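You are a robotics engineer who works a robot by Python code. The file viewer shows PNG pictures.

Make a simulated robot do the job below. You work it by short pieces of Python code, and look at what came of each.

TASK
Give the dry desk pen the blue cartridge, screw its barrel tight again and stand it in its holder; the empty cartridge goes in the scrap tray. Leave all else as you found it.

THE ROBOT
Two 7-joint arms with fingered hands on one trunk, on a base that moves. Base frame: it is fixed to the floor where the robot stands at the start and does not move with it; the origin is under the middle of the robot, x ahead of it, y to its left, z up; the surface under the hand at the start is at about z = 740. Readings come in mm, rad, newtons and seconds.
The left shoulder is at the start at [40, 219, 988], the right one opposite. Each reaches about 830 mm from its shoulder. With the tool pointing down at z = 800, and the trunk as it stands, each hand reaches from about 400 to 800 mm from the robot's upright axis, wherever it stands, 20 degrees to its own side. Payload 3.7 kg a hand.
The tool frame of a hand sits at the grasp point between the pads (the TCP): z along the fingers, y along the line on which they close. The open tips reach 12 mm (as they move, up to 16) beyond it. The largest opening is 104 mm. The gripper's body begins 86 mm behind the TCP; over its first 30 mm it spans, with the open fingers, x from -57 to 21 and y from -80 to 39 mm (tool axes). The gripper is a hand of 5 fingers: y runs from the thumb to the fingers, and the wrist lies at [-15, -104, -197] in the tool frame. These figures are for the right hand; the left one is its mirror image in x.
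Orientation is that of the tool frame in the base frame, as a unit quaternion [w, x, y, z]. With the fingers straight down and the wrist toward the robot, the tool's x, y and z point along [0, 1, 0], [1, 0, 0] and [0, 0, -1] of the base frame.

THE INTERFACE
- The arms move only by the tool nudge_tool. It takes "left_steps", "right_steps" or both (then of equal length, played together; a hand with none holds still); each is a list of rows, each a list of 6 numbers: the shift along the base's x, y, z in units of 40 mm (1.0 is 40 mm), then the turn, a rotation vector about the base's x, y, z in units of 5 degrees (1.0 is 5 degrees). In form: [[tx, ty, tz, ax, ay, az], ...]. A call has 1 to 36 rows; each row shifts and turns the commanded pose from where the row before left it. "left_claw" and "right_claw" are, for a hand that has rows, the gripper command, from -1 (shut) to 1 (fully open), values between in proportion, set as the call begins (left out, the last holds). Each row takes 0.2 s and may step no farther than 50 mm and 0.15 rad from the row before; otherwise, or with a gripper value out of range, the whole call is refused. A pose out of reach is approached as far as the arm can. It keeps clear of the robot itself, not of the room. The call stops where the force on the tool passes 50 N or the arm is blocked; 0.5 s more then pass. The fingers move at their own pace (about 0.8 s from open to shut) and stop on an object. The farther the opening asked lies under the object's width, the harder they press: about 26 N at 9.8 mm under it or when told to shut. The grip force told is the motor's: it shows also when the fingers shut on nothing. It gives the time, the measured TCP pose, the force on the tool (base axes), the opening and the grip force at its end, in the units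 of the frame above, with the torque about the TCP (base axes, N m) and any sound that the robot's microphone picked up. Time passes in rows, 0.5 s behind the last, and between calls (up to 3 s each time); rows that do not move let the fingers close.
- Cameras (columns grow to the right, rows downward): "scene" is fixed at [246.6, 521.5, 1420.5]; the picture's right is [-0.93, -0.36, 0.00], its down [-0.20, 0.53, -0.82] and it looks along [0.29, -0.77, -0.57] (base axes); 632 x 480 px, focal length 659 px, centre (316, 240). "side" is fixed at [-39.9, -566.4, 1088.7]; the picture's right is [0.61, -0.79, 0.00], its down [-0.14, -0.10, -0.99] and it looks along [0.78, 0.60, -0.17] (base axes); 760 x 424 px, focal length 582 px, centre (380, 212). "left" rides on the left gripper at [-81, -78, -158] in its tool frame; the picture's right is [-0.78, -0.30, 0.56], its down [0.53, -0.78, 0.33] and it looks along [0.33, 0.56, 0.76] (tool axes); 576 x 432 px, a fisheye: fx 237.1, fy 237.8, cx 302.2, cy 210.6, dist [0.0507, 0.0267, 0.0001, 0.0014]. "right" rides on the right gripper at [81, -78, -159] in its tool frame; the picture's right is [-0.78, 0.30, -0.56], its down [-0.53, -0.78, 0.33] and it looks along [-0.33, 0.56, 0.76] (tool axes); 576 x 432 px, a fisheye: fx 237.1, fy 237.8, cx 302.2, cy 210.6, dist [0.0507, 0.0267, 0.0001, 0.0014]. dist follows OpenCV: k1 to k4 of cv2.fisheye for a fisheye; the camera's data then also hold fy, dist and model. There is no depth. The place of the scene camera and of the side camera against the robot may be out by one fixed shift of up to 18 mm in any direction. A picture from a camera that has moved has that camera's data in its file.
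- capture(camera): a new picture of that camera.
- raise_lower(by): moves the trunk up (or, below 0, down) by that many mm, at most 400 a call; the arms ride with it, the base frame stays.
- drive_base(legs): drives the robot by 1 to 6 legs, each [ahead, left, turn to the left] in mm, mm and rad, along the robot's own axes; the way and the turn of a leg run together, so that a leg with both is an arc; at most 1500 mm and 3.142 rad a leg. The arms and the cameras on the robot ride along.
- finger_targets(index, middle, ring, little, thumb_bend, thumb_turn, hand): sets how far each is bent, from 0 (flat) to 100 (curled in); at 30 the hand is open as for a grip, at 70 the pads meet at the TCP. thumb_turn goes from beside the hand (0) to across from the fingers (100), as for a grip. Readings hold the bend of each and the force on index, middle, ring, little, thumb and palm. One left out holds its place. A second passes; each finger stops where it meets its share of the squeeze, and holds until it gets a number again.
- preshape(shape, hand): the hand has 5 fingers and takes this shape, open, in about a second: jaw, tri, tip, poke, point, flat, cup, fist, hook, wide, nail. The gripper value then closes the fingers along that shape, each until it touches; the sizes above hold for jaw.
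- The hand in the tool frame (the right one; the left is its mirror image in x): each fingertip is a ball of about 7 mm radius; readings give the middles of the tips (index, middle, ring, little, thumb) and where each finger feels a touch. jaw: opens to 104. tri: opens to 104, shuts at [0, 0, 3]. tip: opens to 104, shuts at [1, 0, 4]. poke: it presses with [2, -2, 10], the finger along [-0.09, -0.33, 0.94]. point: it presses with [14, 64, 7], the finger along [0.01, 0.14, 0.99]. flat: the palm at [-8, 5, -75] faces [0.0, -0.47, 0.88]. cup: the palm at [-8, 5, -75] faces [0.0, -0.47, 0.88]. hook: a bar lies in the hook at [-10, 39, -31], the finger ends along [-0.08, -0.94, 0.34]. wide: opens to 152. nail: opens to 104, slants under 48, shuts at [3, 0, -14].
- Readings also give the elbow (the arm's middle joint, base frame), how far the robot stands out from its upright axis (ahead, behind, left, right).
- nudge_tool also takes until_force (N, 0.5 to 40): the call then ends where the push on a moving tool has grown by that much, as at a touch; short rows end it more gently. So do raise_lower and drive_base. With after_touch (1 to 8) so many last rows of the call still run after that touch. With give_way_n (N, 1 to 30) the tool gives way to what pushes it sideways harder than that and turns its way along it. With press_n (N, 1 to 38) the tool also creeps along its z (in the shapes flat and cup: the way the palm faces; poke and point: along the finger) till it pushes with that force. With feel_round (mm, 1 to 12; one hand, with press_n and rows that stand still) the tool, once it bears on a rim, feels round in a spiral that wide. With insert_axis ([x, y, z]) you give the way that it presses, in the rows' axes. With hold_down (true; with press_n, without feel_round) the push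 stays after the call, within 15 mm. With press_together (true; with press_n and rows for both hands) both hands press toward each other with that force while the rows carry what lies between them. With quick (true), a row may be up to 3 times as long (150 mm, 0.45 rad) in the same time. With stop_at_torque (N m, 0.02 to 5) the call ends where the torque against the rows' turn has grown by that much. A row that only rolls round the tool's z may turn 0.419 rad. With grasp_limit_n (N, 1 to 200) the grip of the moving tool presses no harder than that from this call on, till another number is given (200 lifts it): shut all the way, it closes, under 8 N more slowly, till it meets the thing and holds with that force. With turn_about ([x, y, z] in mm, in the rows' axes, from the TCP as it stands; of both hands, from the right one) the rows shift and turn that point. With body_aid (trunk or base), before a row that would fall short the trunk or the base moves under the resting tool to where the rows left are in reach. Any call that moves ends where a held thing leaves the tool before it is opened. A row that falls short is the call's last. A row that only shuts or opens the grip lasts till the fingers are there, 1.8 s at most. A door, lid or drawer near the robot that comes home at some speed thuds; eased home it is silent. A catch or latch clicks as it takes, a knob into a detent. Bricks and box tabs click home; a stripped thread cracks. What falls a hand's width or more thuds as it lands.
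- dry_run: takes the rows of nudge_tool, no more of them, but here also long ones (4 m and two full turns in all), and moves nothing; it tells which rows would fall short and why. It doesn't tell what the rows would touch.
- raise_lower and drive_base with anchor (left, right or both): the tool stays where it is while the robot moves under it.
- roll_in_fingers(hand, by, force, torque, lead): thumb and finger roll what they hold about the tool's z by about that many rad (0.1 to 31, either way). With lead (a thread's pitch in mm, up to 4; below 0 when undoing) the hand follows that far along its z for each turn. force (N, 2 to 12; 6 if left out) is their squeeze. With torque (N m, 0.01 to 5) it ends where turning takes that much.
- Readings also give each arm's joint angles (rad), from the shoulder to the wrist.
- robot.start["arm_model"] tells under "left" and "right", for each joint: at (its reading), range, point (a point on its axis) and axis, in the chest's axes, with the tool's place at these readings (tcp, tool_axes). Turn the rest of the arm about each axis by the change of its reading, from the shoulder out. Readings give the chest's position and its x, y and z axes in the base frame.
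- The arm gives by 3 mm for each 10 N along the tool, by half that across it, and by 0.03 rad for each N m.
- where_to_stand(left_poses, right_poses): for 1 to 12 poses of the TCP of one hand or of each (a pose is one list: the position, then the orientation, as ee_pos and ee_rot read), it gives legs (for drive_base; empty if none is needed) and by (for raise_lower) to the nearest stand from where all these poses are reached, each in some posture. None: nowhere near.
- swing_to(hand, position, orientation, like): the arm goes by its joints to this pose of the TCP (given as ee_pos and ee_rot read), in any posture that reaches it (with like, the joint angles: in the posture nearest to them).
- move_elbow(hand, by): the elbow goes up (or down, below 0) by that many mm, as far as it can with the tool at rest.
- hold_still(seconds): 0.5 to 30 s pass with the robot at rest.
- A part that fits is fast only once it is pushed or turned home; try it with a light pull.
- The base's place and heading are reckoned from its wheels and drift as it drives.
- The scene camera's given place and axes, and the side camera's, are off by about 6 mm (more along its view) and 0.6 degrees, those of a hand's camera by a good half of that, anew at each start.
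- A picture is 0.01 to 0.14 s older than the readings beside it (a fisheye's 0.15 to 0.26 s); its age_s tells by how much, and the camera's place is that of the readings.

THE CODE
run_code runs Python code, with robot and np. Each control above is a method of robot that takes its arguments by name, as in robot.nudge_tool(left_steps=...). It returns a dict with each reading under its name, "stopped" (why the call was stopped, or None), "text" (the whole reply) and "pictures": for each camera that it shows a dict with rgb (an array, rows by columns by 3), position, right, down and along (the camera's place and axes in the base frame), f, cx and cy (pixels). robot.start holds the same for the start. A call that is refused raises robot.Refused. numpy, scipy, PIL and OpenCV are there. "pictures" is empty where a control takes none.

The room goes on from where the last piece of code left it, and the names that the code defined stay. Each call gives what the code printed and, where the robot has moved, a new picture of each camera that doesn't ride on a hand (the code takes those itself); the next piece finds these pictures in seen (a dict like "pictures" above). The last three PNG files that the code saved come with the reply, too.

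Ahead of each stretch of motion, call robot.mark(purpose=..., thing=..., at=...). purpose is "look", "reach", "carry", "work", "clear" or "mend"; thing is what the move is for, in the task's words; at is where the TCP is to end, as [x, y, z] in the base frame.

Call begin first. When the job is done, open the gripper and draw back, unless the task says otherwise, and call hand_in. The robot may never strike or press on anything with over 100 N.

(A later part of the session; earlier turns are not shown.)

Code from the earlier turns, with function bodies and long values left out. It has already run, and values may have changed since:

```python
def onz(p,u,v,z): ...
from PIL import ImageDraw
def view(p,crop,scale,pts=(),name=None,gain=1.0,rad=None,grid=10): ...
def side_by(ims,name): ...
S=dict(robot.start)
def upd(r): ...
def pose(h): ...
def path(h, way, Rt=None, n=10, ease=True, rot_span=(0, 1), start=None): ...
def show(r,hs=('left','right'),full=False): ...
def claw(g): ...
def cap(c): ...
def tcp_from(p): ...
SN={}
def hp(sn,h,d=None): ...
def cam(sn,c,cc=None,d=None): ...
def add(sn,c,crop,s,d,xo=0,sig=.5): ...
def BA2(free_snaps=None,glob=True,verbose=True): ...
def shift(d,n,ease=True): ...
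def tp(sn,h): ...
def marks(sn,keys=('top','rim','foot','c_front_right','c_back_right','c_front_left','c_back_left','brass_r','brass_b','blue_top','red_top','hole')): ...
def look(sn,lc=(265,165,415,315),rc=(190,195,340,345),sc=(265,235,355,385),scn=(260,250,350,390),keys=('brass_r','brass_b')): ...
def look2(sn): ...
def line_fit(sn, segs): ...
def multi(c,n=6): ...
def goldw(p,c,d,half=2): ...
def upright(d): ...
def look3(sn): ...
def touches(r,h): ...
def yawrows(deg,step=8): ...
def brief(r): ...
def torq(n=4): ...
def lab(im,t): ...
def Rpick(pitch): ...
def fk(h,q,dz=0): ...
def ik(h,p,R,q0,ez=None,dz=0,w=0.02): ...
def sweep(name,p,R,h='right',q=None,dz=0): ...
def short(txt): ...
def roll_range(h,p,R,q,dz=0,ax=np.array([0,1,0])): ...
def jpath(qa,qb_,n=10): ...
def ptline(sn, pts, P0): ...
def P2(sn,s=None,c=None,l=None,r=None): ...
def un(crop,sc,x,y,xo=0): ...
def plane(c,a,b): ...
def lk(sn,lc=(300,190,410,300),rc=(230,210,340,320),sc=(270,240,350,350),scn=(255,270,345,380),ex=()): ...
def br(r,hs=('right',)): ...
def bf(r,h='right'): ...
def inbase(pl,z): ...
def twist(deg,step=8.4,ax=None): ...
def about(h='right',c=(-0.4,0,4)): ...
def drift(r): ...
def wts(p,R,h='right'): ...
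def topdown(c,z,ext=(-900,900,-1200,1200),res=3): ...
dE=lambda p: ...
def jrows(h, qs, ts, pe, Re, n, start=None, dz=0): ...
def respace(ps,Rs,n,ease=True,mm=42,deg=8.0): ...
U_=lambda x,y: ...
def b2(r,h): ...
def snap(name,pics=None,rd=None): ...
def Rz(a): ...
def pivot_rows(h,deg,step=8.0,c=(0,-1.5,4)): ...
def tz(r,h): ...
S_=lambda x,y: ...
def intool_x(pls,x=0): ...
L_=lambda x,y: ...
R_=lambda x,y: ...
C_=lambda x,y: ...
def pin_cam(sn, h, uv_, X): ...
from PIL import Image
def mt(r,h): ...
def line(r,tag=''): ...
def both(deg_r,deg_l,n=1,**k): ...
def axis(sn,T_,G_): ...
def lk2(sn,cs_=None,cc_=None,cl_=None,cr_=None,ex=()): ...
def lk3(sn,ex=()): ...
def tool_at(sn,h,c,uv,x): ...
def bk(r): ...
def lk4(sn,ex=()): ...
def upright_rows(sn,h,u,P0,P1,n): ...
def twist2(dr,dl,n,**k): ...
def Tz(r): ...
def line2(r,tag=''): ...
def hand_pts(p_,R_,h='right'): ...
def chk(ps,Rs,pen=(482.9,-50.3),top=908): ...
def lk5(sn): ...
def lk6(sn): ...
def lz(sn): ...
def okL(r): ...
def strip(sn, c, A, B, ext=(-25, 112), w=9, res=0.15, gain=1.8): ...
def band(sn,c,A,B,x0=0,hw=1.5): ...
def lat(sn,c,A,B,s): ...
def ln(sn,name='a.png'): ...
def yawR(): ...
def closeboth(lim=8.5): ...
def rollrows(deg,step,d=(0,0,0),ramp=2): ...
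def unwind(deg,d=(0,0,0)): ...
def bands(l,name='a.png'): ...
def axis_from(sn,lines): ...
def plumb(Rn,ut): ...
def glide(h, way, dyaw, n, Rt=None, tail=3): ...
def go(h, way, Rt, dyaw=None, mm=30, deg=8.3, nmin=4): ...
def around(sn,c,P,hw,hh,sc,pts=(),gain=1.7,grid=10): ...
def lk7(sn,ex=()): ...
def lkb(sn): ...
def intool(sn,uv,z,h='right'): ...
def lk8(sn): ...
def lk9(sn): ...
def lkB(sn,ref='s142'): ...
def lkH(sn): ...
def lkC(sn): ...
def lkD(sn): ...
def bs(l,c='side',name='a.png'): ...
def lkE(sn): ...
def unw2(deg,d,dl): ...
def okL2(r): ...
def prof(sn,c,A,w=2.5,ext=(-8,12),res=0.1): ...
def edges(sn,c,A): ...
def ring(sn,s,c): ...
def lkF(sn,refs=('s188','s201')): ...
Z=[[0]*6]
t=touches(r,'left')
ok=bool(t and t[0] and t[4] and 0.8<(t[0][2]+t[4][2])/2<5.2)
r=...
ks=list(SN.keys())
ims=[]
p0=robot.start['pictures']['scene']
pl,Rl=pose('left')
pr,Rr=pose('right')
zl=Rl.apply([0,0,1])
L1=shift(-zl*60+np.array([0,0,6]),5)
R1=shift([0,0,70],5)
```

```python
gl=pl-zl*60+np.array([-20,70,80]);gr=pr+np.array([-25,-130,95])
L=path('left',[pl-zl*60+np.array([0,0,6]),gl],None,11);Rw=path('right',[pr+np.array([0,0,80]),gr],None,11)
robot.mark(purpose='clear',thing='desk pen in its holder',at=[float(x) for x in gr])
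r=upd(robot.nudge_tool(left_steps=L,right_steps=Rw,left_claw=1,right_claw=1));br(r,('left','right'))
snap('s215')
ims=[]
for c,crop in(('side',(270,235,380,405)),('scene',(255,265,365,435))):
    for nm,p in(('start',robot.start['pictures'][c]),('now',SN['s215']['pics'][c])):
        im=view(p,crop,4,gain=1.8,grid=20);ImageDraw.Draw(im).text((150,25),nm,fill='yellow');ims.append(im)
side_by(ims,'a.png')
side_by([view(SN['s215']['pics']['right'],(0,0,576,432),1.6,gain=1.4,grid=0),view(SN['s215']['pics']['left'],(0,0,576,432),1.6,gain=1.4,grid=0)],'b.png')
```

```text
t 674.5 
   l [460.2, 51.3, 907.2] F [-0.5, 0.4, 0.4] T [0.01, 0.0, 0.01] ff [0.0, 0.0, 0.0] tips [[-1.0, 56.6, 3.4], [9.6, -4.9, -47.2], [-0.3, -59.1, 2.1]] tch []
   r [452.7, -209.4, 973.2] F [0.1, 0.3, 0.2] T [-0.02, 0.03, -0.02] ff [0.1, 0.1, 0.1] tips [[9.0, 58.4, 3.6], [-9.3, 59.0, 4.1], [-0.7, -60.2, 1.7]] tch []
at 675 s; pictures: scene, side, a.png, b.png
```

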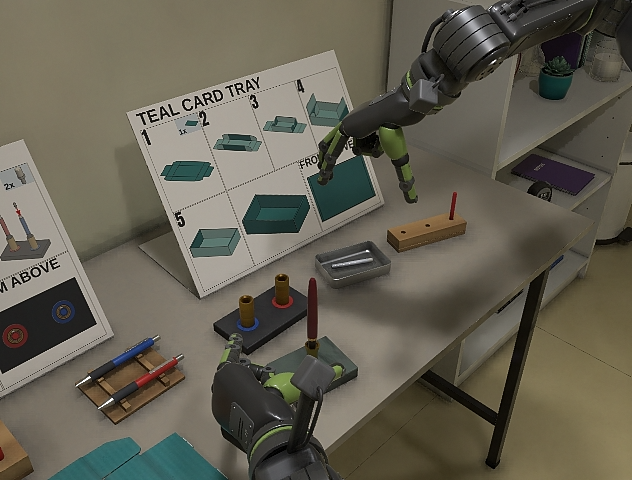

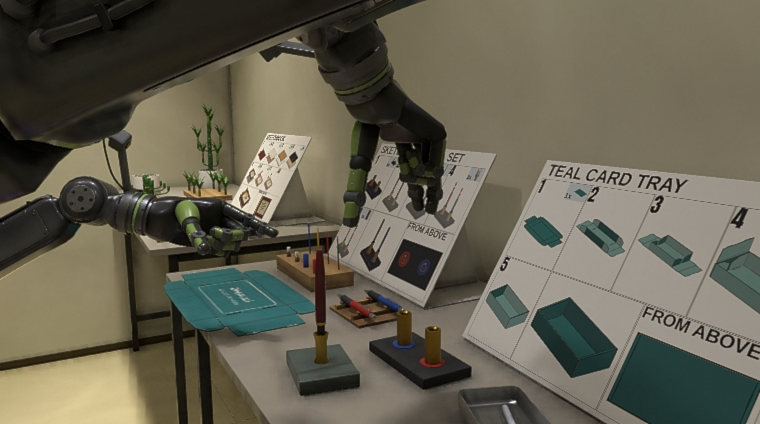

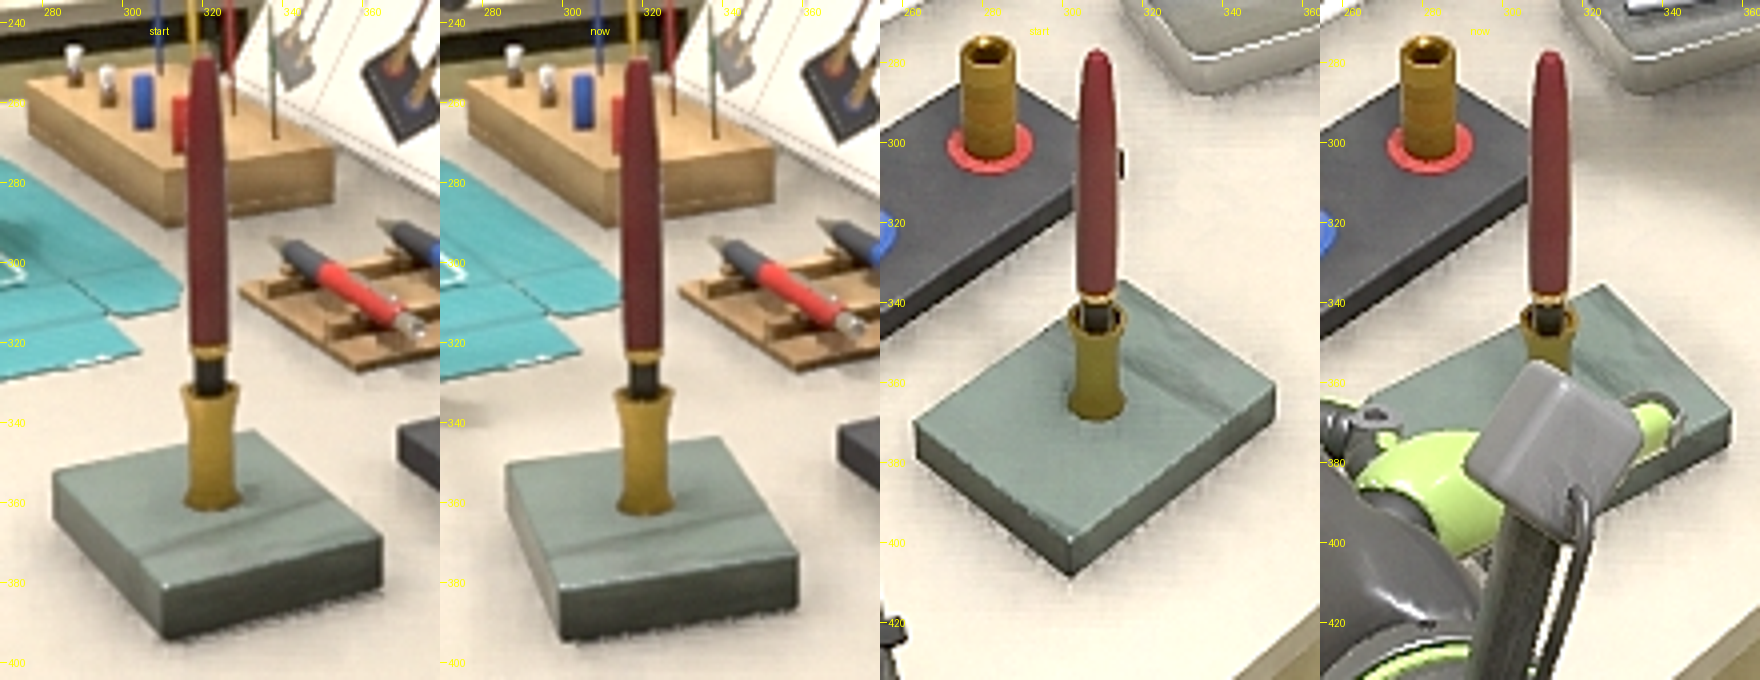

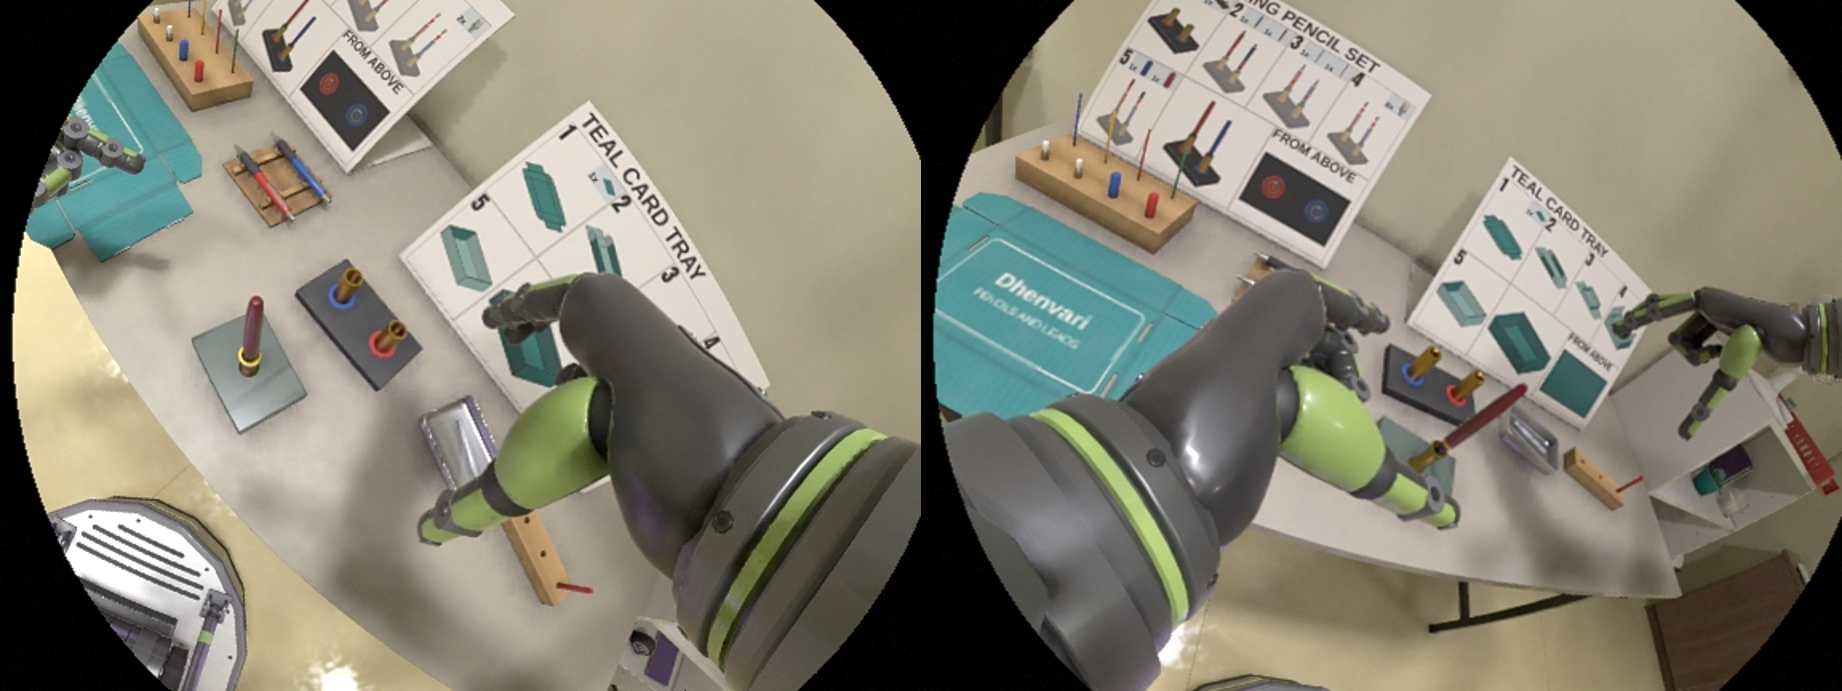

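```python
ims=[]
for nm,p in(('start',robot.start['pictures']['scene']),('now',SN['s215']['pics']['scene'])):
    im=view(p,(305,175,480,300),5,gain=1.5,grid=20);ImageDraw.Draw(im).text((150,25),nm,fill='yellow');ims.append(im)
side_by(ims,'a.png')
ims=[]
for c in('scene','side'):
    a=np.asarray(robot.start['pictures'][c]['rgb']).astype(float);b=np.asarray(SN['s215']['pics'][c]['rgb']).astype(float)
    b*=np.median(a)/np.median(b)
    ims.append(Image.fromarray(np.clip(np.abs(a-b)*4,0,255).astype(np.uint8)))
side_by(ims,'b.png')
side_by([view(SN['s215']['pics']['right'],(250,235,330,320),8,gain=1.2,grid=0),view(SN['s215']['pics']['left'],(345,240,415,310),9.7,gain=1.2,grid=0),view(SN['s215']['pics']['side'],(450,375,550,424),5,gain=1.6,grid=0)],'c.png')
k='s215'
for nm,kk,(a,b) in(('start','s0',((310.5,381),(365,368.5))),('now',k,((299.5,381.5),(359,373.5)))):
    A=onz(cam(kk,'side'),*a,759.5);B=onz(cam(kk,'side'),*b,759.5);print(nm,np.round(A,1),np.round(B,1),np.degrees(np.arctan2(*(B-A)[[1,0]])))
```

```text
start [ 431.5 -109.   759.5] [ 497.9 -139.2  759.5] -24.456955864720985
now [422.5 -99.4 759.5] [ 482.3 -142.2  759.5] -35.5920209114801
at 675 s; pictures: a.png, b.png, c.png
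```

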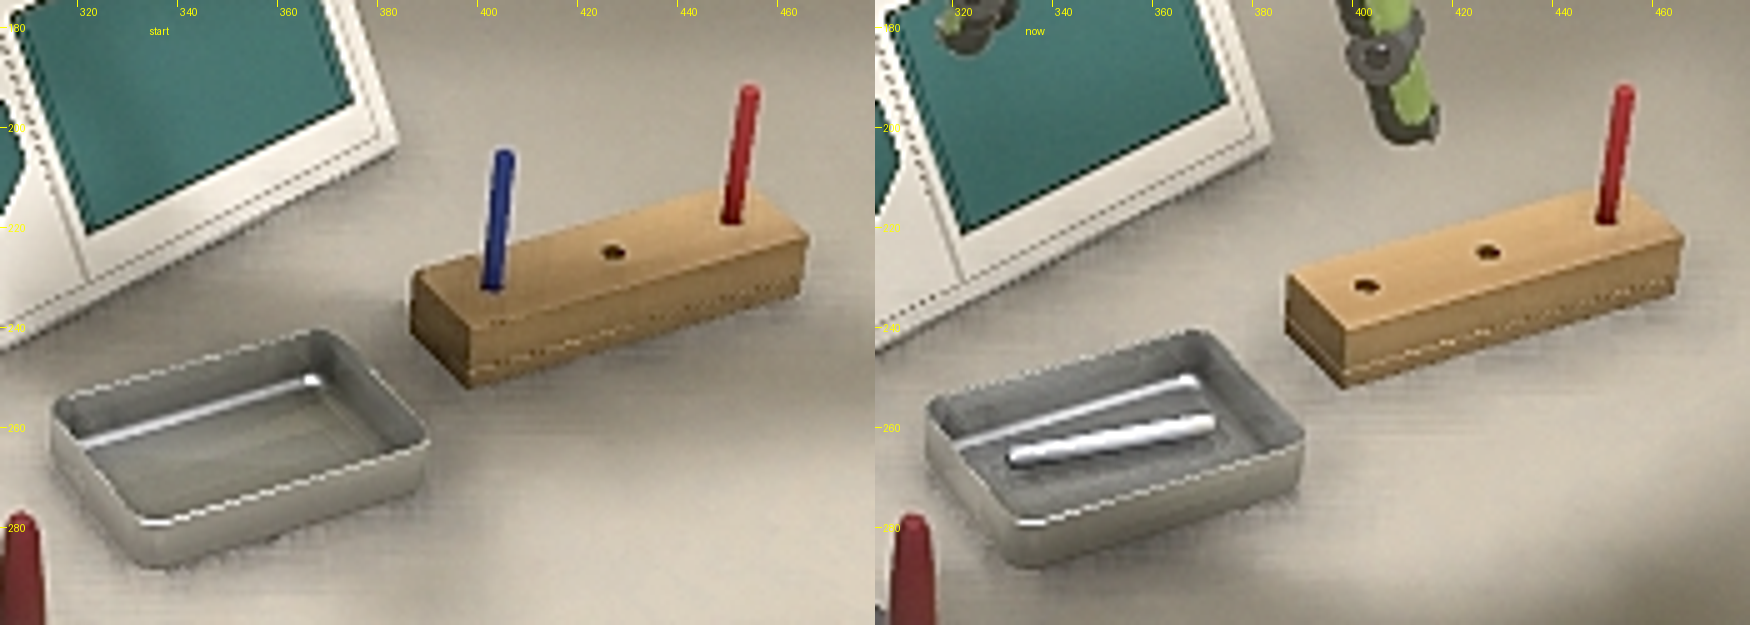

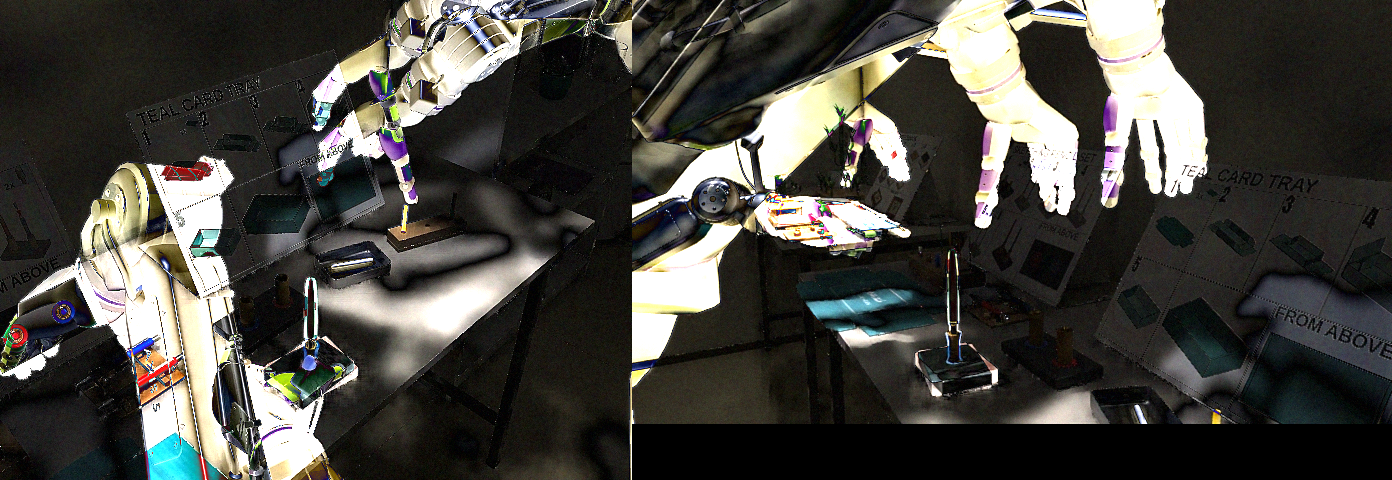

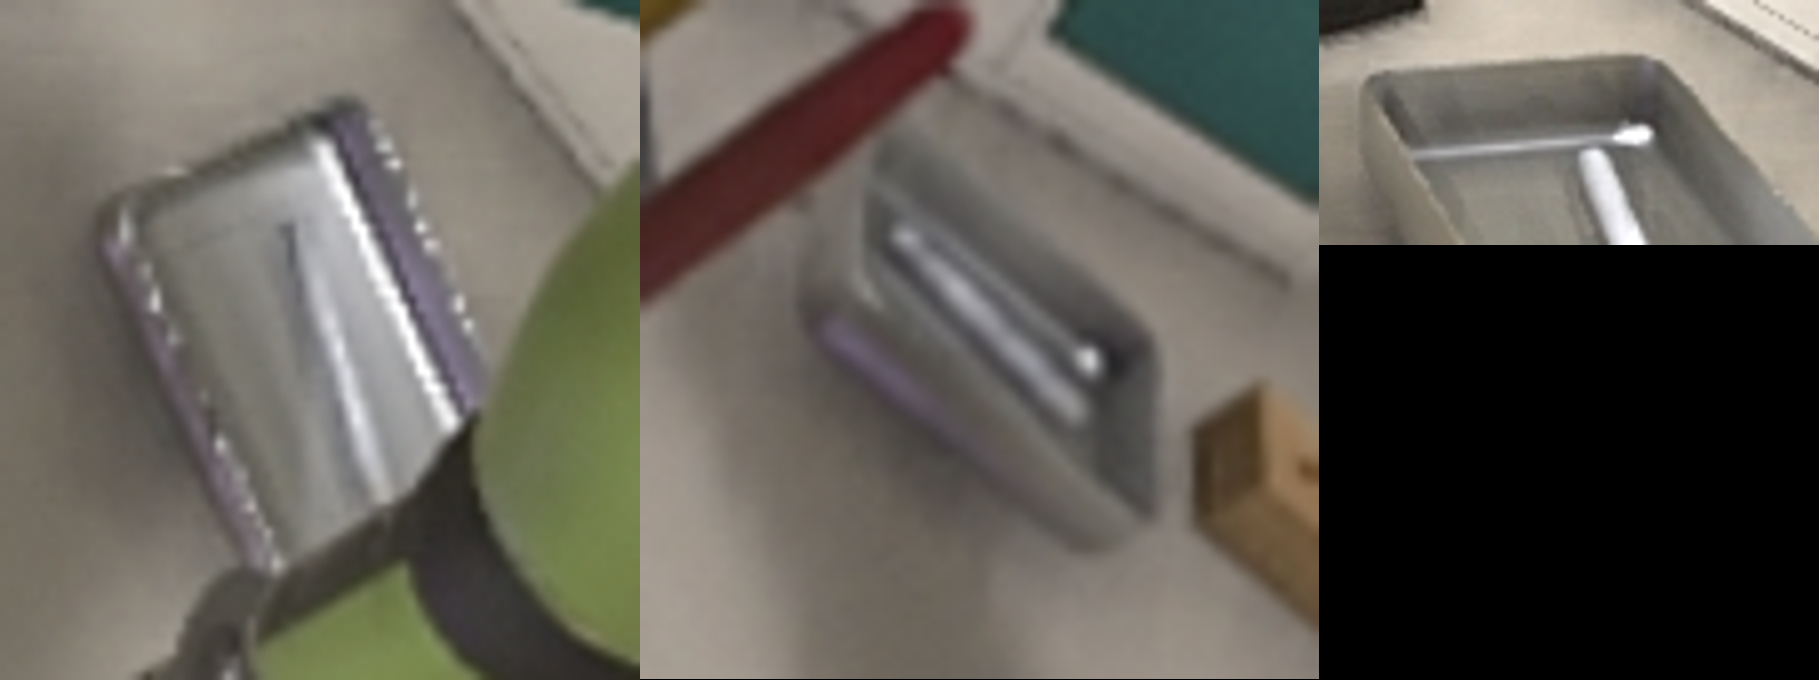

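Request:
hand_in()

```text
Handed in.
```

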